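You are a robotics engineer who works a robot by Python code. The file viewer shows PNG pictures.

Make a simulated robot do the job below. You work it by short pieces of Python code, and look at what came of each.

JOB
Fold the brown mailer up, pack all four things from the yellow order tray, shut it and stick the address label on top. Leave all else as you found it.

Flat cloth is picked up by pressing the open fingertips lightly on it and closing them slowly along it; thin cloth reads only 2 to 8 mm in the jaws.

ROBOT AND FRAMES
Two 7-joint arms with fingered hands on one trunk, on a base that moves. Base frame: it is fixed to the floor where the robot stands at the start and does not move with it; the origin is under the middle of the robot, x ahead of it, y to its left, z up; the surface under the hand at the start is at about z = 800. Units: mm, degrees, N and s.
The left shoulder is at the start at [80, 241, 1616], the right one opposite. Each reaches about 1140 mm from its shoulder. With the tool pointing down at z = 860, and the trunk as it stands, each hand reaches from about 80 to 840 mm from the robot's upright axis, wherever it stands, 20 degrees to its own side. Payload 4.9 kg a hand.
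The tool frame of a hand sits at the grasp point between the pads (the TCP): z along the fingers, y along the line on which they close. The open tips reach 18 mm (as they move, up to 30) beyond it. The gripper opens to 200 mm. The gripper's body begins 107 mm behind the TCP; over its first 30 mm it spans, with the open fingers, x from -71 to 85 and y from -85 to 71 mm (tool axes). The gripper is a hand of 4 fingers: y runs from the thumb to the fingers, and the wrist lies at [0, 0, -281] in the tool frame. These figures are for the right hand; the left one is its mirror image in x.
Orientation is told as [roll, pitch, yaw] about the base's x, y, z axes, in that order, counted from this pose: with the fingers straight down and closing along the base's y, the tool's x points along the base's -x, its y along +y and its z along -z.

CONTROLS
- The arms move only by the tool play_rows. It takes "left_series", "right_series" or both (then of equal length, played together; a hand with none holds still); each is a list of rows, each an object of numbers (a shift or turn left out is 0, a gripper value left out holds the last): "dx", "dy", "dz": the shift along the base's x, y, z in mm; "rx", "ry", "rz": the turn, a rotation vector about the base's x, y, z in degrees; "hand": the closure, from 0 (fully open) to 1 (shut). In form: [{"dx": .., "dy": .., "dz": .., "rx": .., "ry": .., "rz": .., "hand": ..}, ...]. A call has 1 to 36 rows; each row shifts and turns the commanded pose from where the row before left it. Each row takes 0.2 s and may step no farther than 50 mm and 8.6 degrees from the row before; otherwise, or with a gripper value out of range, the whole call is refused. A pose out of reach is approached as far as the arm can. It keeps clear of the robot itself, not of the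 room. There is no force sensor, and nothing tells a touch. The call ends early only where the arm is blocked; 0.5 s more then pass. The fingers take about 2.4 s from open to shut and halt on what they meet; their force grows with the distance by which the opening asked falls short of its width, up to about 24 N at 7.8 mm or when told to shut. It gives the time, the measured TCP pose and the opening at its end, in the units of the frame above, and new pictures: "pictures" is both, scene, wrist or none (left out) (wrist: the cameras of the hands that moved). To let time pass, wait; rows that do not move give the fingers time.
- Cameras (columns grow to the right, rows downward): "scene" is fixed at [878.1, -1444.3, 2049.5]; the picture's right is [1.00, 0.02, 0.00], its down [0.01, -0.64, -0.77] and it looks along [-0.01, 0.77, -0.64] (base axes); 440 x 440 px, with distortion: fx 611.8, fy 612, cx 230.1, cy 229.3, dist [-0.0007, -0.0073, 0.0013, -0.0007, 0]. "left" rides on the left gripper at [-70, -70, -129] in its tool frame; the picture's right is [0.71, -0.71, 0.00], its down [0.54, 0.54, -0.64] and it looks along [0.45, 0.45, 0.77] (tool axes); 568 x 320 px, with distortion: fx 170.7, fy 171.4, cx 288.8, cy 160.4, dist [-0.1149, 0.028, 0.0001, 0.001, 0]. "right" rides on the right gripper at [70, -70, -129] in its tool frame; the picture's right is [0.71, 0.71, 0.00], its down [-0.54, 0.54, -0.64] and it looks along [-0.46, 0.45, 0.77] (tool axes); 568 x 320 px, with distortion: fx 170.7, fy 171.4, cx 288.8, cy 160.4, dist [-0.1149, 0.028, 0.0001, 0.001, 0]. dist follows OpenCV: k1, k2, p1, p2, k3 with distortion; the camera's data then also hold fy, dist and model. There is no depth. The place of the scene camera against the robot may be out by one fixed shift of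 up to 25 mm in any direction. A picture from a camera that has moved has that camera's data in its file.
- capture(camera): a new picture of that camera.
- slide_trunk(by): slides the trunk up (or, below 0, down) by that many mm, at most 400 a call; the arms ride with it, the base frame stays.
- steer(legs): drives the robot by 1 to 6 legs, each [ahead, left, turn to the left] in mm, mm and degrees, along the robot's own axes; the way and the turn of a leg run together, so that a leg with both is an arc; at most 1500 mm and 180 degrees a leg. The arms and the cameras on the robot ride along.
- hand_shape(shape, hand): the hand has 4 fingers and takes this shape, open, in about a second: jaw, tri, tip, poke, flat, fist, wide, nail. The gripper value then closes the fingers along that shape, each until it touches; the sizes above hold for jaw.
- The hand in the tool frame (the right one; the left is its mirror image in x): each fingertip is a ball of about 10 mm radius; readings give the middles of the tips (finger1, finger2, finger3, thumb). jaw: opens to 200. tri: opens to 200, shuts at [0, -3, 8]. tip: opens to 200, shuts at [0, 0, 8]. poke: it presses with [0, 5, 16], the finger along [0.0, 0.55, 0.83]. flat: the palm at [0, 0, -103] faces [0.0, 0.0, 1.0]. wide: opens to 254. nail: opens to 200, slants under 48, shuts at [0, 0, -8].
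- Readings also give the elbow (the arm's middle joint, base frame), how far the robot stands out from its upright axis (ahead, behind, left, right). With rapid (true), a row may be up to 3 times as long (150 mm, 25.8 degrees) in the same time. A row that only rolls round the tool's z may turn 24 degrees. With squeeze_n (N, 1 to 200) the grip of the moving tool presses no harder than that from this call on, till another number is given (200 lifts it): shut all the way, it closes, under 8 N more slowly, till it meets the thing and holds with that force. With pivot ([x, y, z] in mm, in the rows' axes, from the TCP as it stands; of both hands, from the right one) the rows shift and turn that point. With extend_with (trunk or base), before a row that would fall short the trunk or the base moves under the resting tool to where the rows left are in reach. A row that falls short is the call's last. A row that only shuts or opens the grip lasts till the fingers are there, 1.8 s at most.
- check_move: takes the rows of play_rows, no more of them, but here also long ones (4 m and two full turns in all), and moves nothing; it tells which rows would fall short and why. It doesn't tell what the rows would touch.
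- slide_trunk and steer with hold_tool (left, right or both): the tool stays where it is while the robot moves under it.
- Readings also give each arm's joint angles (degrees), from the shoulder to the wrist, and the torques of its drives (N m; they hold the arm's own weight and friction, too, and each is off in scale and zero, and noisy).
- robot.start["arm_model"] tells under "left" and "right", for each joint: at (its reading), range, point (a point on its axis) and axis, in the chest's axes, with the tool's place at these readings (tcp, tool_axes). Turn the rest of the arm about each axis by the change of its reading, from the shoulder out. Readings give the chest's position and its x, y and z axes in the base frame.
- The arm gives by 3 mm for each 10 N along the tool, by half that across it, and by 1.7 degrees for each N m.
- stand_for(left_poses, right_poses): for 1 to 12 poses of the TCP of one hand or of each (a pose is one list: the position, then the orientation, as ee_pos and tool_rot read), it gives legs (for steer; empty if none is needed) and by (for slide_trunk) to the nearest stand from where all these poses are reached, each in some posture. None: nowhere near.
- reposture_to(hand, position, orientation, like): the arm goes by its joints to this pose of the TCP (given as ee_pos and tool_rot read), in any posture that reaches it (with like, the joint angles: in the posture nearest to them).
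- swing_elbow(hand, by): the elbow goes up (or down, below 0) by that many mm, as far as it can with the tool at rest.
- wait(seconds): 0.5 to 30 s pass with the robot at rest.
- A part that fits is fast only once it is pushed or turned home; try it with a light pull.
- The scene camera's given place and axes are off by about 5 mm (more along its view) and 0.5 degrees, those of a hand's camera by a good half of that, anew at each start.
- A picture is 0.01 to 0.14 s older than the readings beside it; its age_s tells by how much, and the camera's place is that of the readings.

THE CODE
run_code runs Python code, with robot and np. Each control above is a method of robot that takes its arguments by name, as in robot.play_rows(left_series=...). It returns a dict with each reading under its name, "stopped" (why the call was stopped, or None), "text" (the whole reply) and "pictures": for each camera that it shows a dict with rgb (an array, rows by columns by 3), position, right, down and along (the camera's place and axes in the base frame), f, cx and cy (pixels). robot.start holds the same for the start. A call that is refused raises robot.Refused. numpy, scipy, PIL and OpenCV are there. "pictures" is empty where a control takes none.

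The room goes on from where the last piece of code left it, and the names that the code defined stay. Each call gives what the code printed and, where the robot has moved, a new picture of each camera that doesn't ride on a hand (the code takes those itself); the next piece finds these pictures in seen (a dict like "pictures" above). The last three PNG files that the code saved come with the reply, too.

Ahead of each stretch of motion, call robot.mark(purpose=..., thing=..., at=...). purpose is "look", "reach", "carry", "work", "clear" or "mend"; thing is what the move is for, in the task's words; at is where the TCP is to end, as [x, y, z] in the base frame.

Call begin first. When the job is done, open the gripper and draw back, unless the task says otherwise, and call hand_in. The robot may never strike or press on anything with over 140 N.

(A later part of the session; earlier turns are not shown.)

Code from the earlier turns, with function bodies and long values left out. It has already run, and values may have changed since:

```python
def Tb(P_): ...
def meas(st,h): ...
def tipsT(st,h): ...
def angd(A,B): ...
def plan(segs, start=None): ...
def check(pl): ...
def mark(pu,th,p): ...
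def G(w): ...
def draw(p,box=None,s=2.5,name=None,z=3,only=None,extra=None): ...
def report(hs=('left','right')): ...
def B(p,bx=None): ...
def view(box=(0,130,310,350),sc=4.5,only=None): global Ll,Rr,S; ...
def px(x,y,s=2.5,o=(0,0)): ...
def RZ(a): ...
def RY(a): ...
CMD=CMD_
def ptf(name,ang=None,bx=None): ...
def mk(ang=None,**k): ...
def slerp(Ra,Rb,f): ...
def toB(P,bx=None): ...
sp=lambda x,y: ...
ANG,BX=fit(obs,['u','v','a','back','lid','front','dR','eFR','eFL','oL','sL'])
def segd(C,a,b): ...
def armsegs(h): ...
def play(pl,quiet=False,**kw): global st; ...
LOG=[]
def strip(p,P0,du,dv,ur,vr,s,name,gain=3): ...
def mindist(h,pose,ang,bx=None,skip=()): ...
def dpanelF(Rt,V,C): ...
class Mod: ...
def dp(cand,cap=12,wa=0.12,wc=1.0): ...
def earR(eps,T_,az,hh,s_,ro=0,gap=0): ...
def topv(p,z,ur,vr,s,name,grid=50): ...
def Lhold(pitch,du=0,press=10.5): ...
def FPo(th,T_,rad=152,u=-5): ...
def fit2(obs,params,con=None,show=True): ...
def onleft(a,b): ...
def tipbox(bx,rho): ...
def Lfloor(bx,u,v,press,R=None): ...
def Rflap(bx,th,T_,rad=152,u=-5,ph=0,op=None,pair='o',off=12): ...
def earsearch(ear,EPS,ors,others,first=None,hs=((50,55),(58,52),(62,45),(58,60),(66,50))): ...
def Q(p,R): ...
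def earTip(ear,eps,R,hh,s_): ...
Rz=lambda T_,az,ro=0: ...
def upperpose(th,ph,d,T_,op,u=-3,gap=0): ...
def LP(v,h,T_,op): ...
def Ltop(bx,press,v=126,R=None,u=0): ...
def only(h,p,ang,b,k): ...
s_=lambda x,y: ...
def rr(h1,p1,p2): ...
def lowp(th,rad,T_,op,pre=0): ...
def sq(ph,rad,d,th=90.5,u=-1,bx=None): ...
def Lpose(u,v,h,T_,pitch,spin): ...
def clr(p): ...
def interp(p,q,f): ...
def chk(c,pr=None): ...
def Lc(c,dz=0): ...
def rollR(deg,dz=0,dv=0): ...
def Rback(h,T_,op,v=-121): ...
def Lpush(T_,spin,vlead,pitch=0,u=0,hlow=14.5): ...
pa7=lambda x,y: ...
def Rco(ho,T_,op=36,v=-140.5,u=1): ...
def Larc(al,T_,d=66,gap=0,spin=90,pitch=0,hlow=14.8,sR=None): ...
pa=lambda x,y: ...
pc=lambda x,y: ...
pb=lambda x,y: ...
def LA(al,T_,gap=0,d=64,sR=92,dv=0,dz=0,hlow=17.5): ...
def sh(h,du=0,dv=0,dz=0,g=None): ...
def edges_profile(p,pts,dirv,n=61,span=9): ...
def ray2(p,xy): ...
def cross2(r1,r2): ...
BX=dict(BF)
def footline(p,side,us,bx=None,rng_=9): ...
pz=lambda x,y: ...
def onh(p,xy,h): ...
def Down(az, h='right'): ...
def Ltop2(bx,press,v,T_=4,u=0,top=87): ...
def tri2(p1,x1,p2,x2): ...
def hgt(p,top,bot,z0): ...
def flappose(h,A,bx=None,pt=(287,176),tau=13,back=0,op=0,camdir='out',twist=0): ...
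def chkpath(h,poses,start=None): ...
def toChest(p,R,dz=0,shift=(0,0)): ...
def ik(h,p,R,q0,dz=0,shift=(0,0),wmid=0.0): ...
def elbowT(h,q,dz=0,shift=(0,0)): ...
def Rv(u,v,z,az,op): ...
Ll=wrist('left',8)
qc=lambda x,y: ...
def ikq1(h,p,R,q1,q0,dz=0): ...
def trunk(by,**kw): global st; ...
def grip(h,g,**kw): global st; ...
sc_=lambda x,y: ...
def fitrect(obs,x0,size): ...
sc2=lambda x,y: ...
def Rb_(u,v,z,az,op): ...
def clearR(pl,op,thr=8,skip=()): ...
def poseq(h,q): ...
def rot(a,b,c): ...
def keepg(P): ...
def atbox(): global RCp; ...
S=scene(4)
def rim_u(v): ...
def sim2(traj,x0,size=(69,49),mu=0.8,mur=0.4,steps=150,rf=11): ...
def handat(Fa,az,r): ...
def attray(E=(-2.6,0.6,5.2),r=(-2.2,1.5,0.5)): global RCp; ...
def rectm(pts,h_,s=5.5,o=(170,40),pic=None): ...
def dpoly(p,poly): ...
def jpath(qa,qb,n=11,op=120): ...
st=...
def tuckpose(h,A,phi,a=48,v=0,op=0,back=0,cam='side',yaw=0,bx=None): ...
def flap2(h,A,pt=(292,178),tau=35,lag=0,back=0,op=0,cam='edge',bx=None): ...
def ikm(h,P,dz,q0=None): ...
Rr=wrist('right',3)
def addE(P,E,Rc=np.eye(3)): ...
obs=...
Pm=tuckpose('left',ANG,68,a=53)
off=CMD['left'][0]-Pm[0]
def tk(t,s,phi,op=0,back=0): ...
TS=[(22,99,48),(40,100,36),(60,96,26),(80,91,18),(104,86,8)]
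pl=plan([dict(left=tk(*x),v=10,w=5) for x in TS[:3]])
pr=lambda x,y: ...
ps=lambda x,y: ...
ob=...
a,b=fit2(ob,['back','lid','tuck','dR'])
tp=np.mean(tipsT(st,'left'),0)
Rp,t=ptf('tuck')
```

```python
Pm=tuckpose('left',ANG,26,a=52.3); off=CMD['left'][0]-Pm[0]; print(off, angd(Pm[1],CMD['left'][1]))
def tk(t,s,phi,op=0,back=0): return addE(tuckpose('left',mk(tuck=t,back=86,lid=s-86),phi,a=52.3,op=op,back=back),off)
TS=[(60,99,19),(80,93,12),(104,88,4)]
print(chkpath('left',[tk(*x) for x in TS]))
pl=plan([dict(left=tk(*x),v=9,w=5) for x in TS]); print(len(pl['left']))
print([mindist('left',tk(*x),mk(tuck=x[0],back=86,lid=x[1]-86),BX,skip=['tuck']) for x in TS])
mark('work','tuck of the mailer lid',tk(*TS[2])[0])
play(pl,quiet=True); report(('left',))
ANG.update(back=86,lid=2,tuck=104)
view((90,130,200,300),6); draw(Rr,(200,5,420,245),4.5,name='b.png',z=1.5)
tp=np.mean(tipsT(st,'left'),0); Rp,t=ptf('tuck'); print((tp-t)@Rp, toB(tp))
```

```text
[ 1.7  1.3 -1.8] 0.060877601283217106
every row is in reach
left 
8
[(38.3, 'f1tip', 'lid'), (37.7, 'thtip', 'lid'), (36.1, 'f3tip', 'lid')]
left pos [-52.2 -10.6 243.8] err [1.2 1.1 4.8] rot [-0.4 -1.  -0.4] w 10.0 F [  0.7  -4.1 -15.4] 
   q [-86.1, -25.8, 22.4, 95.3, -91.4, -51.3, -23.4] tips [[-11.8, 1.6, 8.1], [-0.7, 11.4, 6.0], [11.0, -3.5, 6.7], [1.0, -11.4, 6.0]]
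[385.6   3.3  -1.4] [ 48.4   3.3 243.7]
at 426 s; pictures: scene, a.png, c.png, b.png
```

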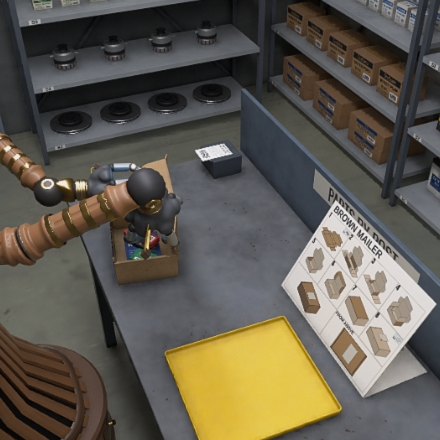

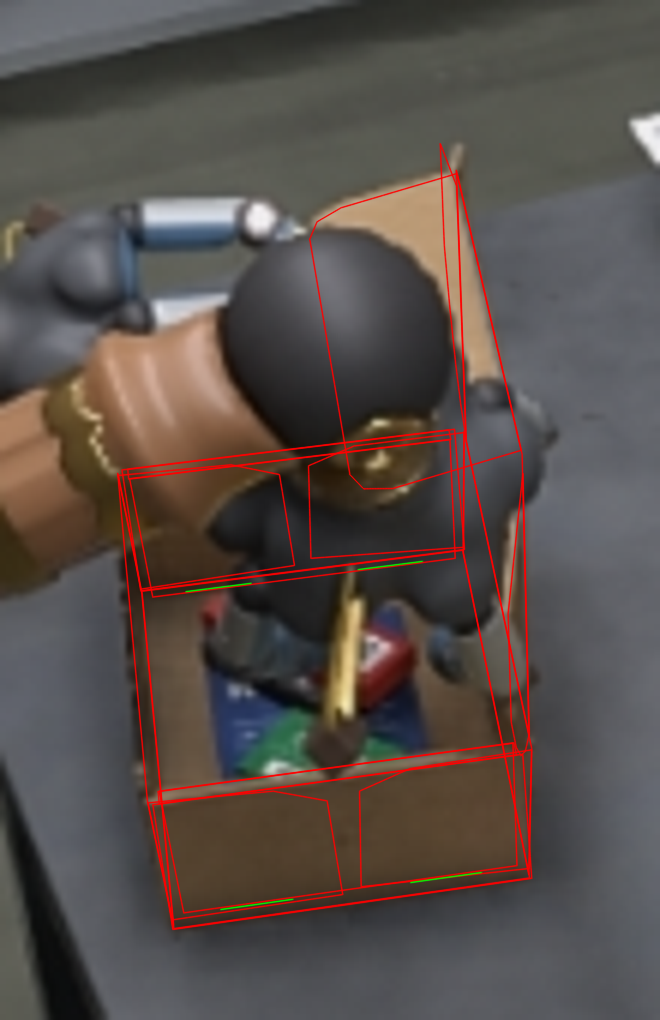

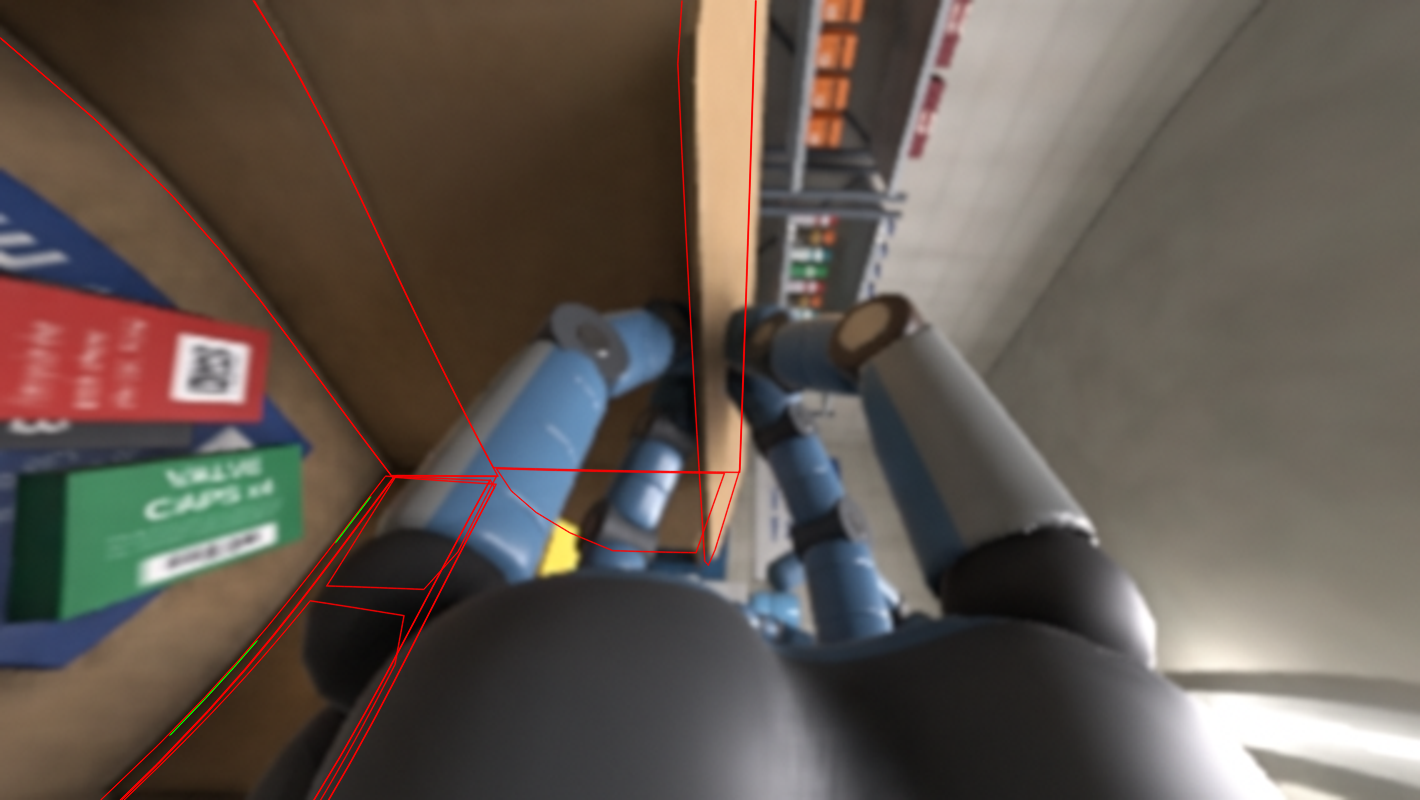

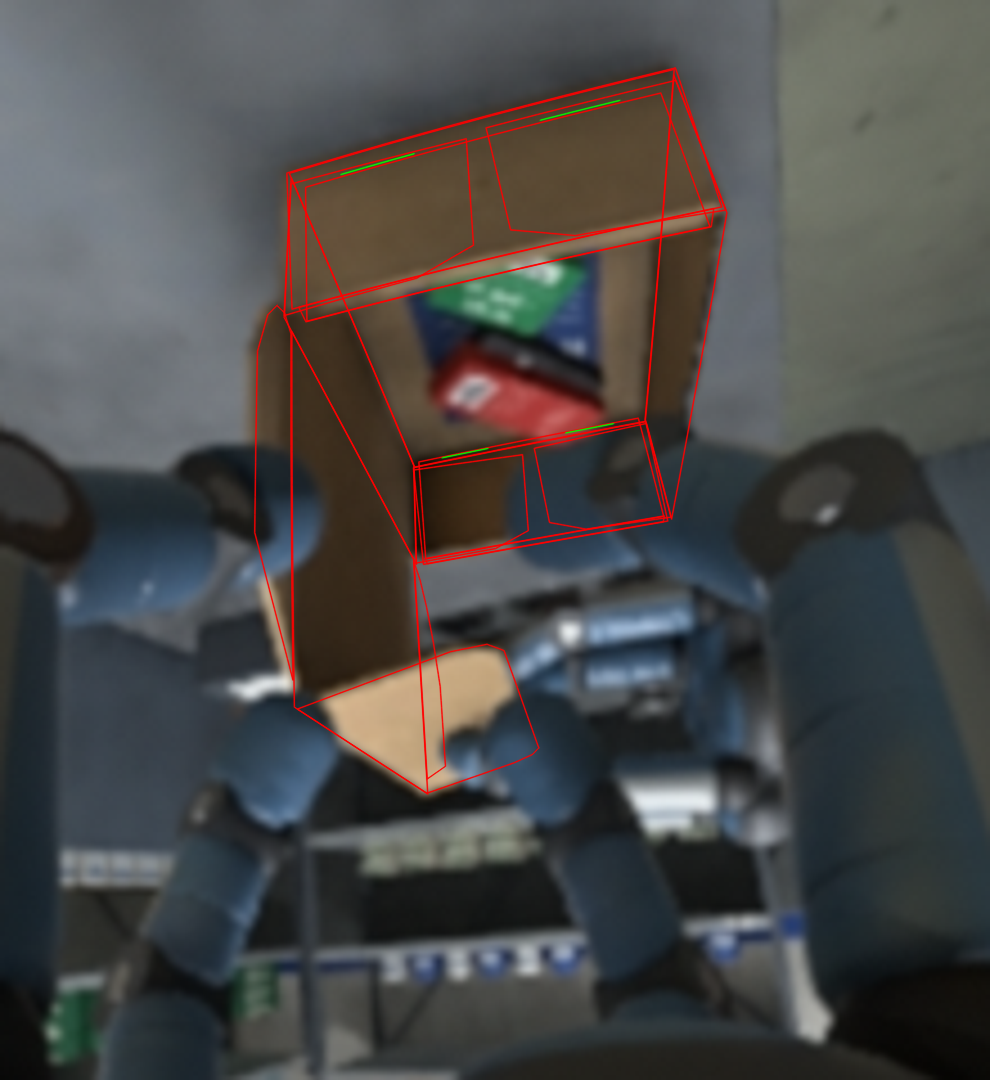

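```python
A1=mk(tuck=50,back=85.5,lid=3,dL=-5,dR=13)
rel=[dict(left=tk(85,88,12,op=22),v=12,w=6),dict(left=tk(65,88,22,op=48),v=14,w=6),dict(left=tk(55,88,28,op=55,back=22),v=15),dict(left=tk(50,88,32,op=55,back=62),v=25)]
Lh=flap2('left',A1,back=60,op=60)
Rl=rel[-1]['left'][1]
W1=(B([-15,120,330]),slerp(Rl,Lh[1],0.4),G(58)); W2=(B([35,215,305]),slerp(Rl,Lh[1],0.8),G(60))
segs=rel+[dict(left=W1,v=40),dict(left=W2,v=40),dict(left=Lh,v=30)]
pl=plan(segs)
q=np.array(st['left_joint angles'])
for i,p in enumerate(pl['left']):
    q,e=ik('left',p[0],p[1],q); print(i,np.round(toB(p[0])),mindist('left',p,A1,BX),mindist('left',p,mk(A1,tuck=30),BX)[0],mindist('left',p,mk(A1,tuck=70),BX)[0],np.round(q),round(e))
FS=[(0,3,0),(50,3,10),(98,3,15),(98,28,15),(98,50,15)]
print(chkpath('left',[s['left'] for s in segs]+[flap2('left',mk(A1,dL=f,lid=l),lag=g) for f,l,g in FS]))
print(chkpath('right',[flap2('right',mk(A1,dR=max(f,13),lid=l),lag=g) for f,l,g in FS]))
```

```text
0 [ 40.   2. 248.] (11.1, 'f31', 'tuck') 26.1 -10.5 [-85. -27.  22. 100. -82. -49. -33.] 0
1 [ 40.   2. 257.] (0.8, 'th1', 'tuck') 19.3 -10.5 [-84. -27.  23. 104. -73. -48. -41.] 0
2 [ 43.   2. 267.] (-10.5, 'f31', 'tuck') 8.6 2.7 [-85. -28.  25. 109. -62. -49. -51.] 0
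3 [ 46.   2. 276.] (-1.9, 'thtip', 'tuck') -2.5 8.0 [-86. -28.  28. 113. -51. -52. -61.] 0
4 [ 39.   2. 285.] (1.5, 'f3tip', 'tuck') -2.1 3.5 [-87. -29.  28. 116. -45. -55. -66.] 0
5 [ 32.   2. 295.] (5.0, 'f3tip', 'tuck') -1.7 -1.0 [-88. -29.  29. 120. -40. -58. -70.] 0
6 [ 17.   2. 308.] (12.4, 'f3tip', 'tuck') 12.4 3.2 [-88. -30.  28. 123. -37. -62. -72.] 0
7 [  2.   2. 321.] (28.7, 'f3tip', 'tuck') 30.8 22.7 [-88. -31.  28. 127. -34. -65. -74.] 0
8 [ -3.  31. 323.] (28.1, 'thtip', 'tuck') 31.3 28.9 [-88. -35.  33. 131. -20. -64. -79.] 0
9 [ -7.  61. 325.] (27.6, 'thtip', 'tuck') 32.1 35.3 [-89. -40.  40. 133.  -5. -64. -83.] 0
10 [-11.  90. 328.] (31.8, 'thtip', 'tuck') 37.1 44.8 [-91. -45.  47. 134.  10. -63. -86.] 0
11 [-15. 120. 330.] (40.6, 'f3tip', 'tuck') 45.1 55.4 [-93. -51.  53. 133.  25. -61. -89.] 0
12 [ -3. 144. 324.] (31.8, 'f3tip', 'tuck') 34.0 48.9 [-97. -55.  60. 128.  40. -59. -94.] 0
13 [ 10. 168. 318.] (32.3, 'f3tip', 'tuck') 31.5 49.2 [-100.  -57.   65.  122.   55.  -58. -102.] 0
14 [ 23. 191. 311.] (45.9, 'f3tip', 'tuck') 43.4 57.6 [-104.  -59.   70.  114.   69.  -60. -110.] 0
15 [ 35. 215. 305.] (63.9, 'f3tip', 'tuck') 60.8 73.2 [-107.  -57.   75.  105.   79.  -67. -119.] 0
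16 [ 59. 215. 291.] (56.7, 'thtip', 'dL') 56.7 56.7 [-107.  -40.   90.   99.   70.  -85. -127.] 17
17 [ 82. 216. 276.] (43.3, 'thtip', 'dL') 43.3 43.3 [-107.  -40.   90.   96.   72.  -83. -129.] 48
18 [106. 216. 262.] (42.1, 'f1tip', 'dL') 42.1 42.1 [-107.  -39.   90.   94.   73.  -82. -131.] 79
left hand would fall short: row 12 (row 12: the arm would meet the robot's body; short by 3.0 mm and 1.0 degrees; another posture of the arm reaches the last pose; with extend_with the robot looks for a place from which the rows are in reach)
left 
every row is in reach
right
at 426 s; pictures: scene
```

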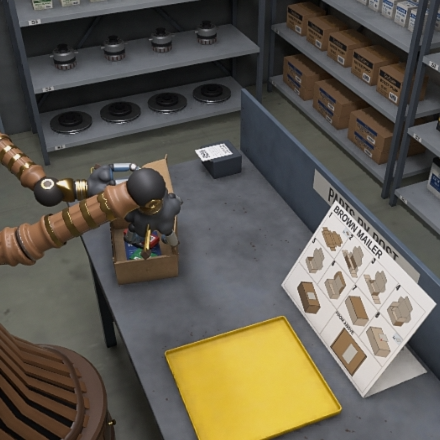

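```python
pl=plan(rel+[dict(left=W1,v=40),dict(left=W2,v=40)])
mark('reach','left dust flap of the mailer lid',W2[0])
play(pl,quiet=True); report()
ANG.update(A1)
view((90,120,200,300),6); draw(Rr,(200,5,420,245),4.5,name='b.png',z=1.5)
```

```text
left pos [-10.8 195.1 303.6] err [ 2.1 -2.8 -1.4] rot [ 0.   0.5 -0.3] w 60.6 F [ 0.1 -0.6 -1.7] 
   q [-104.6, -48.2, 81.5, 105.8, 72.5, -77.0, -121.1] tips [[-38.7, 0.4, 7.9], [0.2, 39.9, 7.6], [40.1, 0.5, 8.5], [0.0, -40.3, 8.0]]
right pos [-111.1 -229.2  279.8] err [ 0.6  2.9 -5.1] rot [0.9 1.6 0.5] w 59.1 F [ 0.2 -0.2  0.7] 
   q [-26.4, -12.6, 39.0, 120.7, 43.5, -101.3, -107.0] tips [[38.9, -0.4, 8.4], [0.0, 39.8, 7.8], [-38.9, -0.4, 7.7], [-0.7, -39.2, 7.9]]
at 430 s; pictures: scene, a.png, c.png, b.png
```

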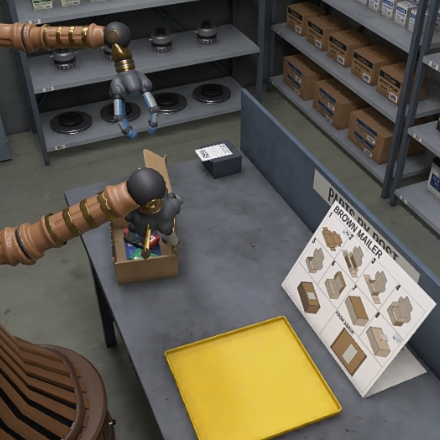

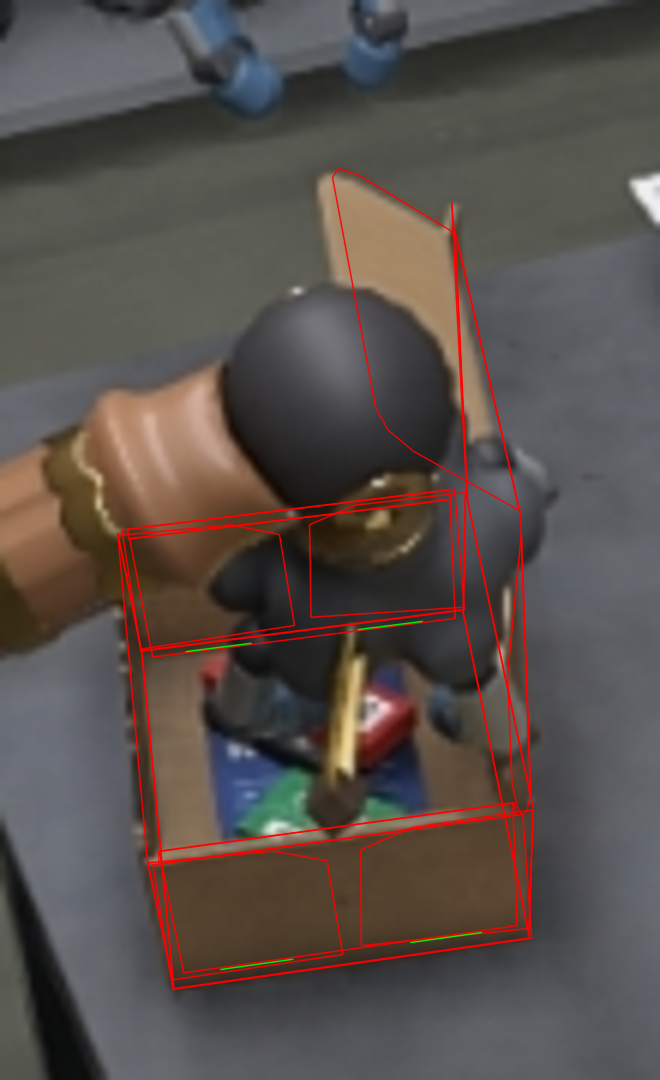

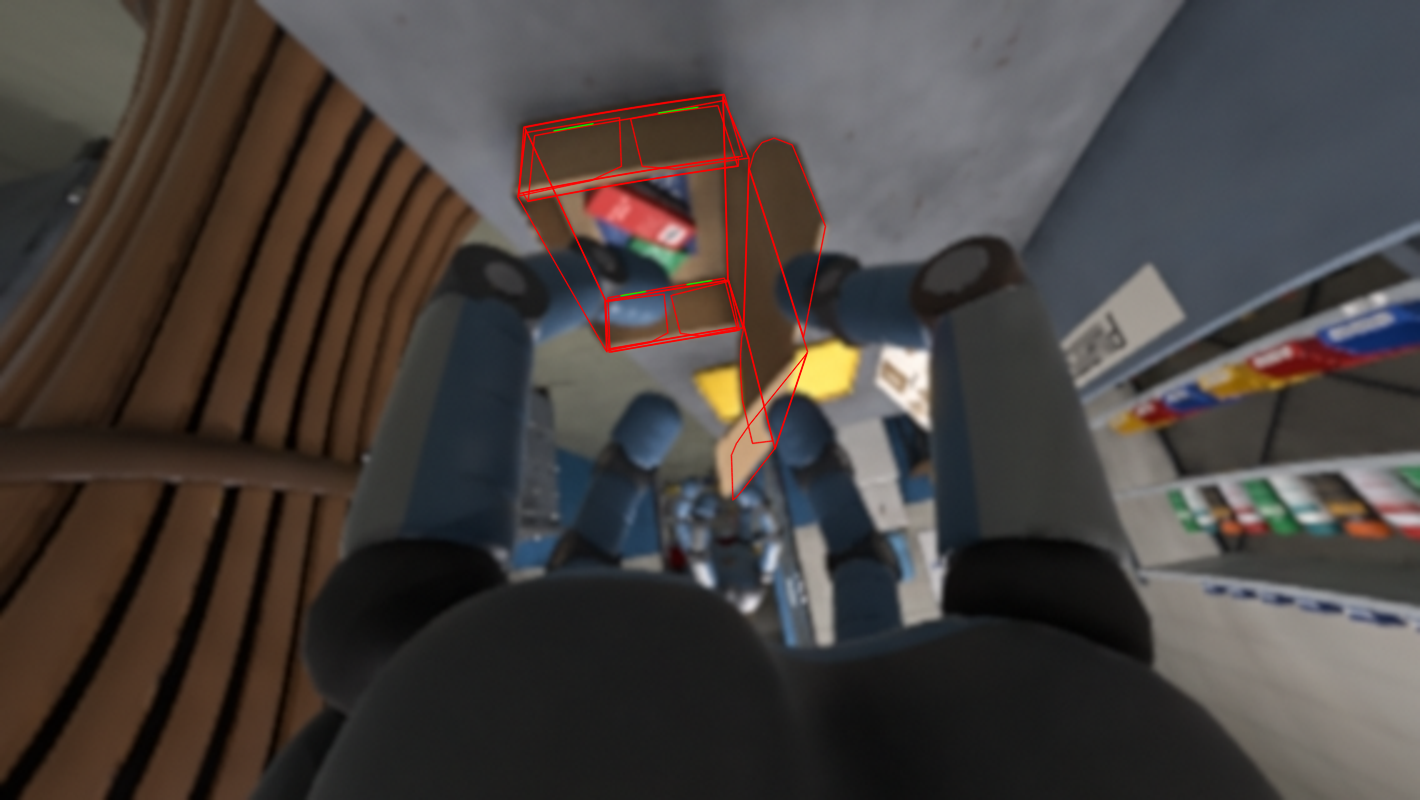

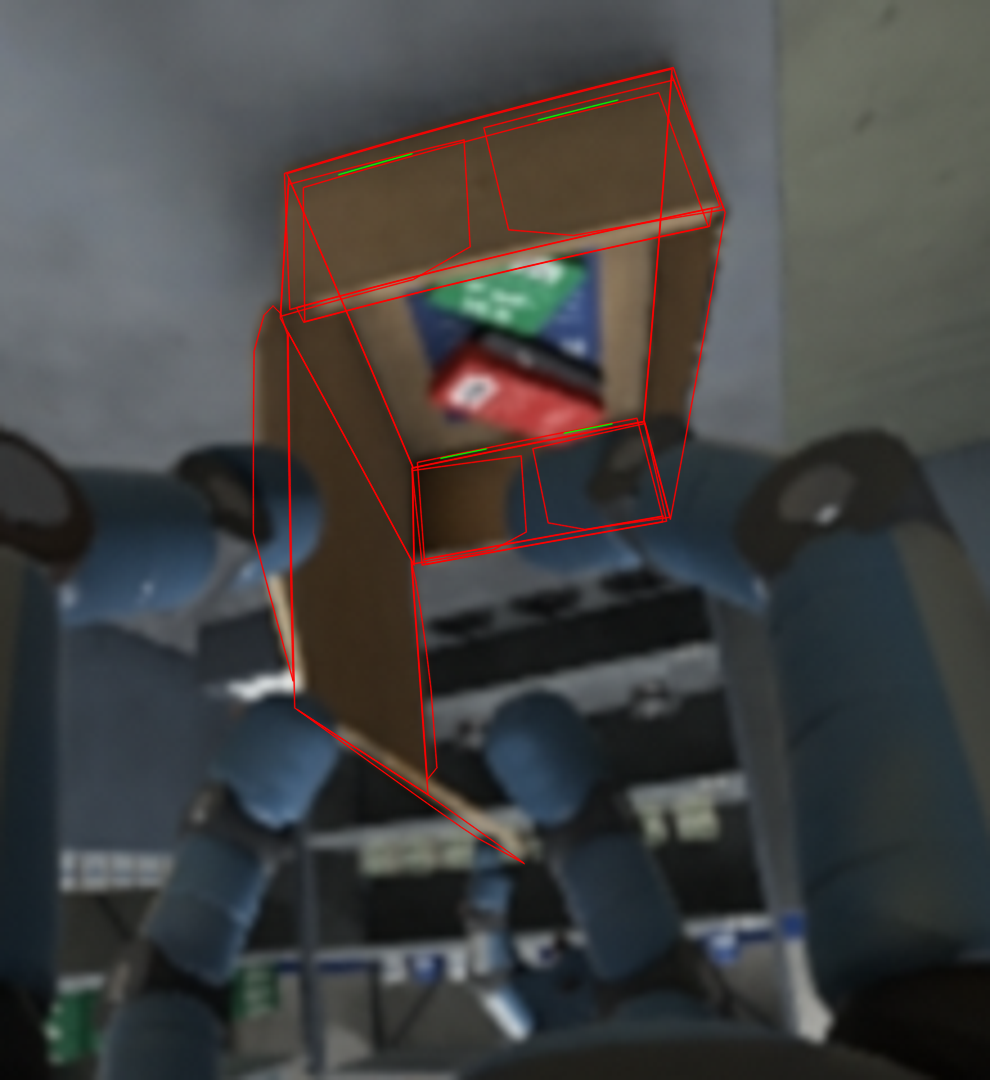

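```python
ANG.update(tuck=53,lid=4,back=85.5,dL=-7,dR=13)
P=meas(st,'left'); print(P[0]-P[1][:,2]*281, Tb(st['left_elbow']), Tb(st['chest position']))
for like in ([20,5,0,105,20,-105,-100],[0,-10,0,105,20,-105,-100],[60,10,-50,105,40,-105,-120]):
    q,e=ik('left',P[0],P[1],np.array(like,float)); print(np.round(q),round(e,1),np.round(elbowT('left',q)))
for tau in (30,38,45):
  for lagf in (0,10):
    FS=[(0,4,0),(50,4,lagf/2),(96,4,lagf),(96,28,lagf),(96,46,lagf)]
    A=mk(dL=96,dR=96,lid=4)
    print(tau,lagf,[mindist(h,flap2(h,A,tau=tau,lag=lagf,pt=(288,180)),A,BX,skip=['dL','dR']) for h in ('left',)],rr(0,flap2('left',A,tau=tau,lag=lagf),flap2('right',A,tau=tau,lag=lagf)), mindist('left',flap2('left',mk(A,lid=46),tau=tau,lag=lagf,pt=(288,180)),mk(A,lid=46),BX,skip=['dL','dR','tuck']))
    for h in ('left','right'):
        k='dL' if h=='left' else 'dR'
        print('   ',h,chkpath(h,[flap2(h,ANG,tau=tau,back=60)]+[flap2(h,mk(**{k:max(f,ANG[k]),'lid':l}),lag=g,tau=tau,pt=(288,180)) for f,l,g in FS]).split('\n')[0])
```

```text
[-18.  335.6 546.9] [-385.5  532.7  546.6] [-588.2  -16.1  847.3]
[  22.   10.  -10.  105.   35. -115. -148.] 0.0 [-403.  259.  414.]
[  22.   10.  -10.  105.   35. -115. -148.] 0.0 [-403.  259.  414.]
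[  59.   15.  -54.  105.   45. -109. -140.] 0.0 [-413.  323.  421.]
30 0 [(-10.5, 'f20', 'tuck')] (71.5, 'body', 'body') (15.7, 'f10', 'front')
    left left hand would fall short: row 1, 2, 3 (row 1: joint 1 at its end (1 is at the shoulder); short by 71.0 mm and 11.0 degrees; another posture of the arm reaches the last pose; with extend_with the robot looks for a place from which the rows are in reach)
    right every row is in reach
30 10 [(-10.5, 'f20', 'tuck')] (119.3, 'f10', 'f10') (17.3, 'th1', 'sL')
    left left hand would fall short: row 1, 2, 3 (row 1: joint 1 at its end (1 is at the shoulder); short by 71.0 mm and 11.0 degrees; another posture of the arm reaches the last pose; with extend_with the robot looks for a place from which the rows are in reach)
    right every row is in reach
38 0 [(-2.6, 'f20', 'tuck')] (68.1, 'body', 'body') (6.9, 'f10', 'front')
    left left hand would fall short: row 1, 2, 3 (row 1: joint 1 at its end (1 is at the shoulder); short by 74.0 mm and 14.0 degrees; another posture of the arm reaches the last pose; with extend_with the robot looks for a place from which the rows are in reach)
    right every row is in reach
38 10 [(-2.7, 'f20', 'tuck')] (117.7, 'body', 'body') (8.3, 'f10', 'front')
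    left left hand would fall short: row 1, 2, 3 (row 1: joint 1 at its end (1 is at the shoulder); short by 74.0 mm and 14.0 degrees; another posture of the arm reaches the last pose; with extend_with the robot looks for a place from which the rows are in reach)
    right every row is in reach
45 0 [(5.5, 'f20', 'tuck')] (65.3, 'body', 'body') (1.0, 'f10', 'front')
    left left hand would fall short: row 1, 2, 3 (row 1: joint 1 at its end (1 is at the shoulder); short by 77.0 mm and 18.0 degrees; another posture of the arm reaches the last pose; with extend_with the robot looks for a place from which the rows are in reach)
    right every row is in reach
45 10 [(5.5, 'f20', 'tuck')] (114.9, 'body', 'body') (-0.3, 'f10', 'front')
    left left hand would fall short: row 1, 2, 3 (row 1: joint 1 at its end (1 is at the shoulder); short by 77.0 mm and 18.0 degrees; another posture of the arm reaches the last pose; with extend_with the robot looks for a place from which the rows are in reach)
    right every row is in reach
at 430 s; pictures: scene
```

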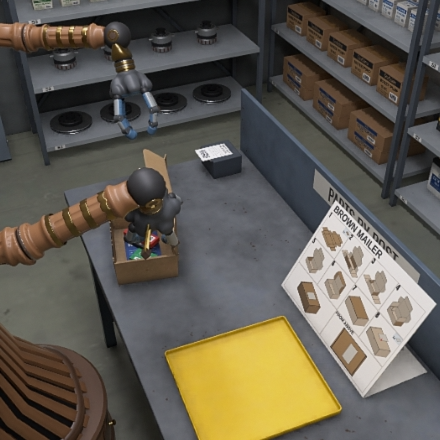

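```python
Pc=tuple(CMD['left'])
for tilt,dp in ((15,(0,0,0)),(20,(0,10,-20)),(25,(10,15,-25)),(30,(20,20,-25))):
    R=RZ(BX['a'])@RY(-tilt)@RZ(-BX['a'])@Pc[1]; p=Pc[0]+RZ(BX['a'])@np.array(dp,float)
    q,e=ik('left',p,R,np.array([10,-10,0,110,20,-100,-130.])); q2,e2=ik('left',p,R,np.array(st['left_joint angles']))
    w=p-R[:,2]*281
    print(tilt,np.round(w),round(np.hypot(w[0]+520,w[1]-226)),np.round(q),round(e,1),np.round(q2),round(e2,1),mindist('left',(p,R,Pc[2]),ANG,BX))
Lh=flap2('left',ANG,tau=36,back=55,pt=(288,180),op=60)
print(ik('left',Lh[0],Lh[1],np.array([10,20,0,90,30,-100,-150.])))
Lg=flap2('left',ANG,tau=36,pt=(288,180),op=60)
print(ik('left',Lg[0],Lg[1],np.array([10,20,0,90,30,-100,-150.])))
```

```text
15 [-83. 352. 529.] 455 [  14.    2.    3.  112.   38. -104. -159.] 0.0 [ -93.  -45.   74.  112.   66.  -66. -130.] 0.0 (67.7, 'f3tip', 'tuck')
20 [-100.  366.  500.] 443 [  14.   -1.    5.  110.   40.  -98. -165.] 0.0 [ -88.  -44.   70.  110.   66.  -59. -136.] 0.0 (71.3, 'f3tip', 'tuck')
25 [-107.  372.  483.] 438 [  15.   -2.    5.  109.   42.  -94. -170.] 0.0 [ -86.  -43.   69.  109.   66.  -54. -142.] 0.0 (74.3, 'thtip', 'dL')
30 [-113.  379.  470.] 435 [ -25.   -4.   44.  108.   47.  -88. -172.] 0.1 [ -84.  -43.   68.  108.   68.  -50. -147.] 0.0 (76.2, 'f2tip', 'dL')
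(array([  11.2,   24.4,   -0.7,   74.3,   34.3, -114.7, -154.4]), np.float64(0.002749565458430055))
(array([   9.1,   22.1,   -1.4,   71.8,   34. , -109.1, -154.9]), np.float64(0.00296063832329975))
at 430 s; pictures: none, as the robot has not moved
```

```python
R=RZ(BX['a'])@RY(-18)@RZ(-BX['a'])@Pc[1]; p=Pc[0]+RZ(BX['a'])@np.array([-35,0,-30.])
q,e=ik('left',p,R,np.array([10,-10,0,110,20,-100,-130.])); print(np.round(q),e,mindist('left',(p,R,Pc[2]),ANG,BX))
ER=np.array([-0.5,-2.0,5.3]); RcR=rot(-0.9,-1.6,-0.5)
Rh=flap2('right',ANG,tau=36,back=50,pt=(288,180),op=60)
pl=plan([dict(left=(p,R,Pc[2]),right=addE(Rh,ER,RcR),v=25,w=6)])
print([mindist('right',x,ANG,BX) for x in pl['right']])
mark('reach','dust flaps of the mailer lid',p)
if play(pl,quiet=True):
    e0=Tb(st['left_elbow']); print(e0,st['left_joint angles'])
    st=robot.swing_elbow(hand='left',by=float(396-e0[2])); LOG.append(st['text']); print(st['stopped'],st['t']); report(); print(Tb(st['left_elbow']))
    FS=[(0,4,0),(50,4,3),(100,4,5),(100,28,5),(100,46,5)]
    print(chkpath('left',[Lh]+[flap2('left',mk(dL=f if f else -7,lid=l),lag=g,tau=36,pt=(288,180)) for f,l,g in FS]))
    pl=plan([dict(left=Lh,v=30,w=6),dict(left=Lg,v=25)]); check(pl)
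```

```text
[  14.   -5.    6.  114.   39. -100. -165.] 0.004539946216607097 (63.7, 'f3tip', 'tuck')
[(52.7, 'thtip', 'dR'), (43.8, 'thtip', 'dR'), (37.7, 'f2tip', 'dR')]
[-508.5  522.2  514. ] [-83.0, -43.6, 65.9, 113.9, 64.1, -61.7, -135.5]
None 435.8
left pos [-45.9 203.8 275.5] err [ 1.3 -1.6  0.5] rot [ 0.   0.4 -0.3] w 61.0 F [ 0.   0.3 -0.1] 
   q [-7.3, -5.3, 25.4, 114.0, 40.9, -98.8, -163.3] tips [[-38.7, 0.4, 7.9], [0.2, 39.9, 7.6], [40.1, 0.5, 8.5], [0.0, -40.3, 8.0]]
right pos [ -70.1 -227.8  250.7] err [-1.4  0.5 -4.1] rot [0.9 1.5 0.5] w 59.1 F [-0.1 -0.2  0.3] 
   q [-26.8, -9.6, 39.0, 114.1, 41.1, -95.0, -113.0] tips [[38.9, -0.4, 8.4], [0.0, 39.8, 7.8], [-38.9, -0.4, 7.7], [-0.7, -39.2, 7.9]]
[-512.9  240.7  399.8]
every row is in reach
left 
left 9 rows: every row is in reach
left fingertips at the last pose, as now bent (base frame): [[650.0, 169.0, 986.0], [653.0, 124.0, 1019.0], [710.0, 129.0, 1018.0], [706.0, 174.0, 985.0]]
at 436 s; pictures: scene
```

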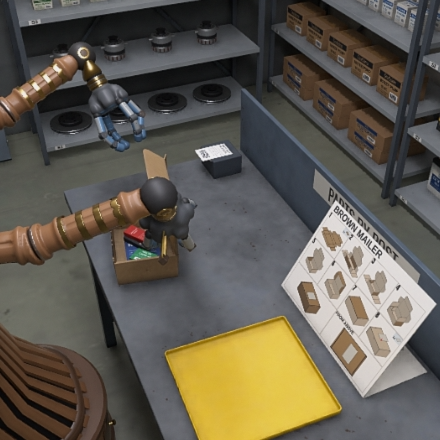

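```python
EL=np.array([-1.3,2.0,1.0])
Lh=flap2('left',ANG,tau=36,back=50,pt=(288,180),op=60)
pl=plan([dict(left=addE(flap2('left',ANG,tau=36,back=68,pt=(288,180),op=60),EL+RZ(BX['a'])@[-25,0,0]),v=30,w=6),dict(left=addE(Lh,EL),v=18)])
print([mindist('left',x,ANG,BX) for x in pl['left']])
mark('reach','left dust flap of the mailer lid',Lh[0])
play(pl,quiet=True); report()
view((90,120,200,300),6); draw(Rr,(180,0,420,245),4.3,name='b.png',z=1.5); draw(Ll,(160,0,400,245),4.3,name='c.png',z=1.5)
```

```text
[(61.6, 'f3tip', 'tuck'), (60.9, 'thtip', 'dL'), (52.2, 'thtip', 'dL'), (45.7, 'thtip', 'dL'), (41.8, 'thtip', 'dL'), (40.8, 'thtip', 'dL'), (36.1, 'f3tip', 'dL'), (34.1, 'f3tip', 'dL')]
left pos [ 54.1 182.2 249.5] err [ 0.2 -0.4 -0.8] rot [-0.1  0.6 -0.4] w 61.0 F [ 0.3  0.7 -0.1] 
   q [23.9, 24.7, -19.8, 75.3, 43.4, -111.7, -149.3] tips [[-38.7, 0.4, 7.9], [0.2, 39.9, 7.6], [40.1, 0.5, 8.5], [0.0, -40.3, 8.0]]
right pos [ -69.9 -227.6  250.4] err [-1.2  0.8 -4.4] rot [0.9 1.6 0.5] w 59.1 F [0.5 0.3 0.1] 
   q [-26.8, -9.8, 38.9, 114.4, 41.2, -94.9, -112.9] tips [[38.9, -0.4, 8.4], [0.0, 39.8, 7.8], [-38.9, -0.4, 7.7], [-0.7, -39.2, 7.9]]
at 438 s; pictures: scene, a.png, b.png, c.png
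```

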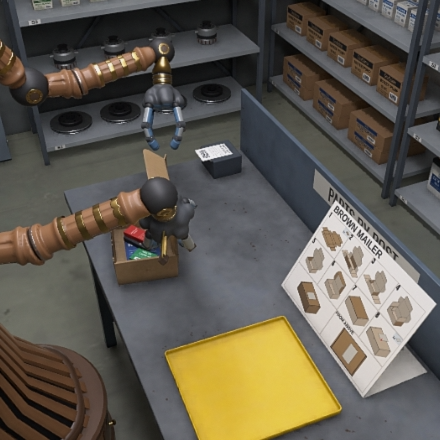

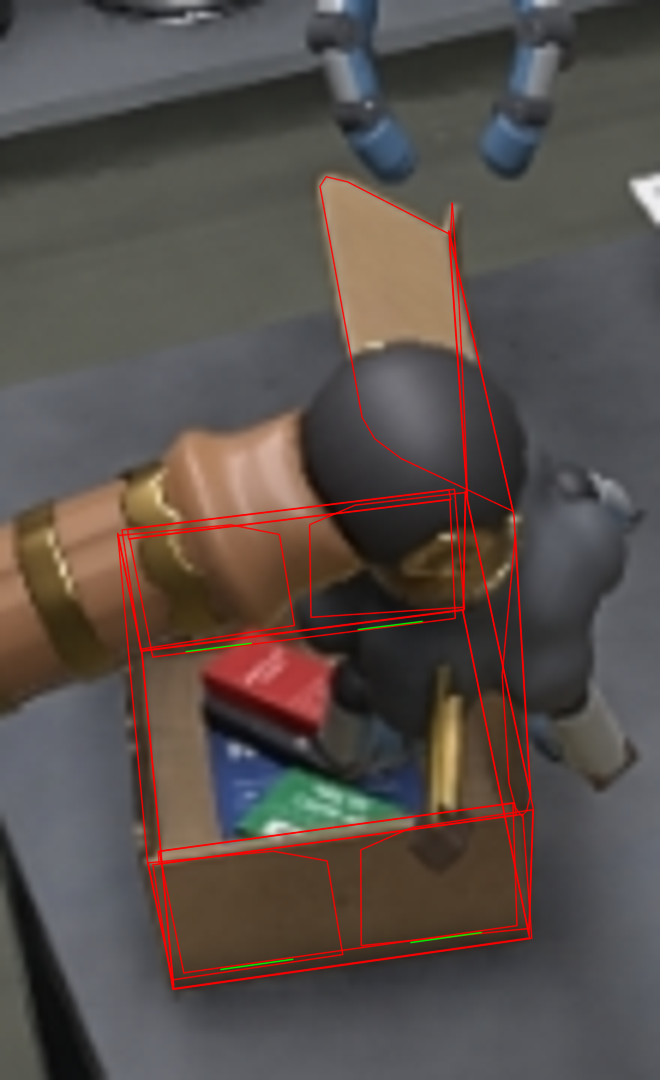

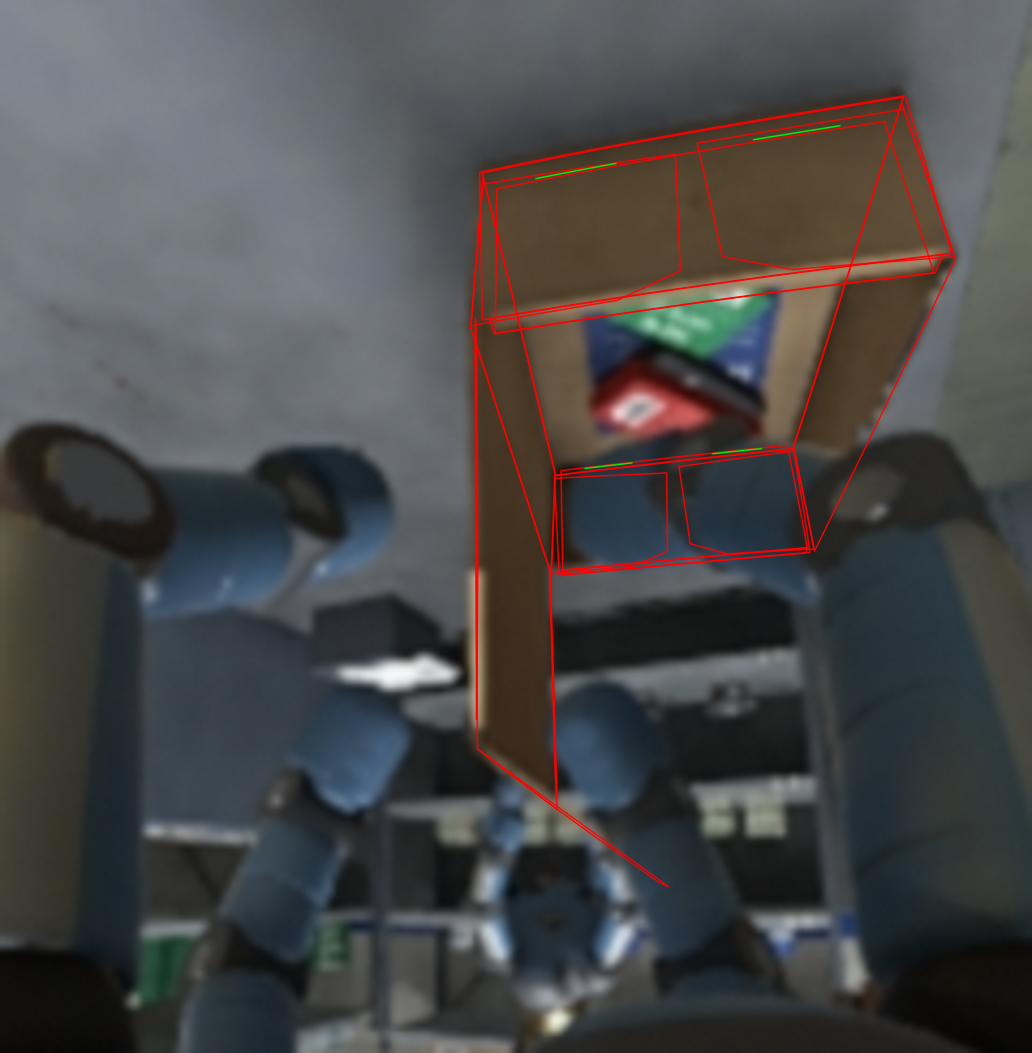

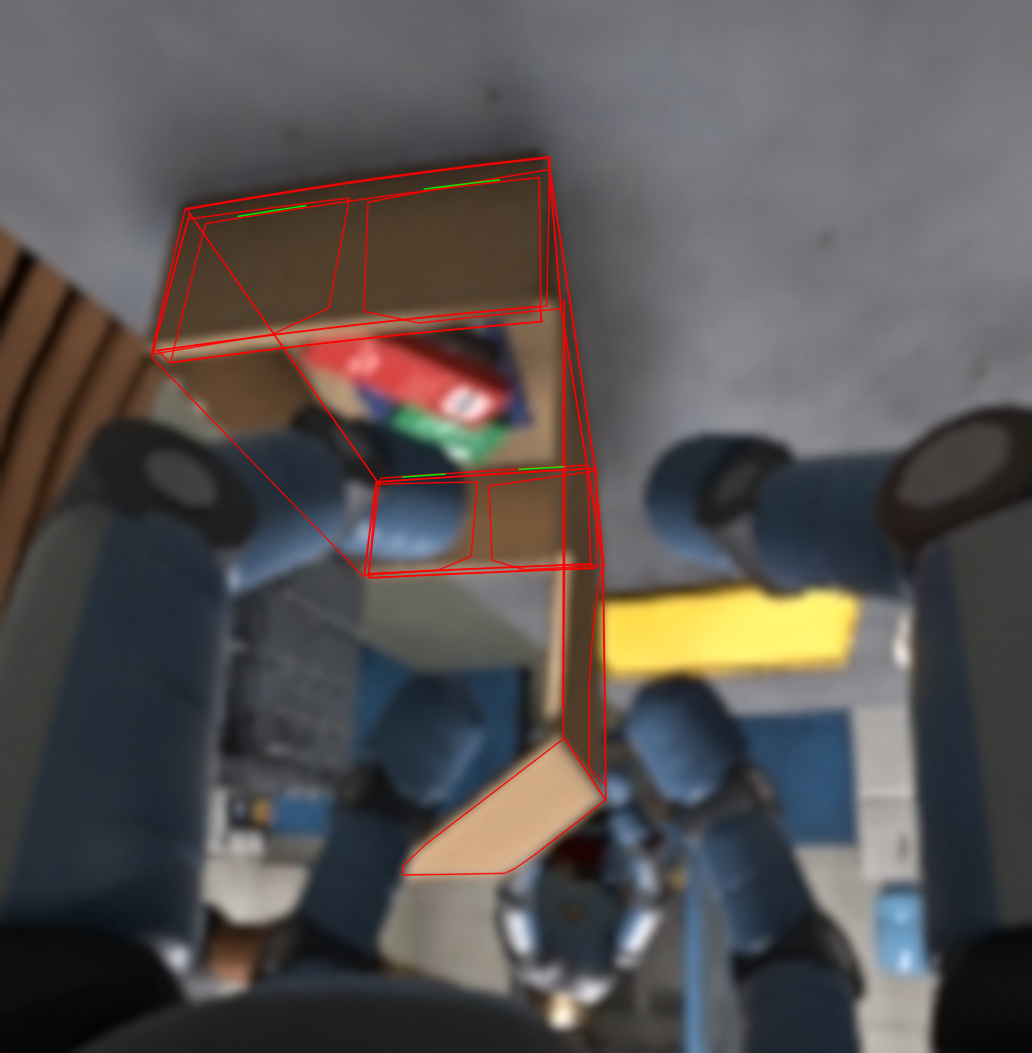

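```python
PT=(286,177)
EL=np.array([-0.7,1.0,1.0]); ER=np.array([0.8,-0.8,4.6]); RcL=rot(0.1,-0.5,0.4)
def FL(A,**k): return addE(flap2('left',A,tau=36,pt=PT,**k),EL,RcL)
def FR(A,**k): return addE(flap2('right',A,tau=36,pt=PT,**k),ER,RcR)
pl=plan([dict(left=FL(ANG,op=40),right=FR(ANG,op=40),v=14),dict(left=FL(ANG,op=0),right=FR(ANG,op=0),n=3)])
mark('reach','dust flaps of the mailer lid',FL(ANG)[0])
play(pl,quiet=True,squeeze_n=200)
st=robot.play_rows(left_series=[dict(hand=1.0)],right_series=[dict(hand=1.0)]); LOG.append(st['text']); report()
for h,k in (('left','dL'),('right','dR')):
    Rp,t=ptf(k); print([np.round((x-t)@Rp,1) for x in tipsT(st,h)])
view((90,120,200,300),6); draw(Rr,(180,0,420,245),4.3,name='b.png',z=1.5); draw(Ll,(160,0,400,245),4.3,name='c.png',z=1.5)
```

```text
left pos [ 43.5 149.  207.5] err [ 0.2 -2.1 -0.3] rot [-0.4  0.2 -0.3] w 16.5 F [0.5 2.1 0.8] 
   q [22.2, 21.7, -20.6, 74.0, 42.3, -106.1, -150.0] tips [[-11.5, 0.7, 4.1], [-0.1, 12.0, 4.2], [11.3, -0.7, 3.6], [-0.3, -12.1, 5.2]]
right pos [ -54.7 -196.8  204.9] err [-1.   1.1 -6.7] rot [0.9 1.5 0.5] w 15.5 F [-0.3 -0.8 -0.2] 
   q [-28.4, -9.4, 35.6, 108.2, 39.4, -87.7, -113.1] tips [[10.7, 1.4, 5.3], [0.7, 10.7, 5.1], [-11.1, -1.0, 4.3], [-0.3, -12.3, 4.8]]
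[array([284.4, 183.6,  10.2]), array([293.8, 170.6,  10.2]), array([293.9, 171.8,  -6.9]), array([283. , 183.9,  -6.8])]
[array([ 281.4, -183.2,   10.3]), array([ 289.6, -172.2,    9.8]), array([ 290.3, -172.6,   -6.8]), array([ 280.7, -185. ,   -7.2])]
at 442 s; pictures: scene, a.png, b.png, c.png
```

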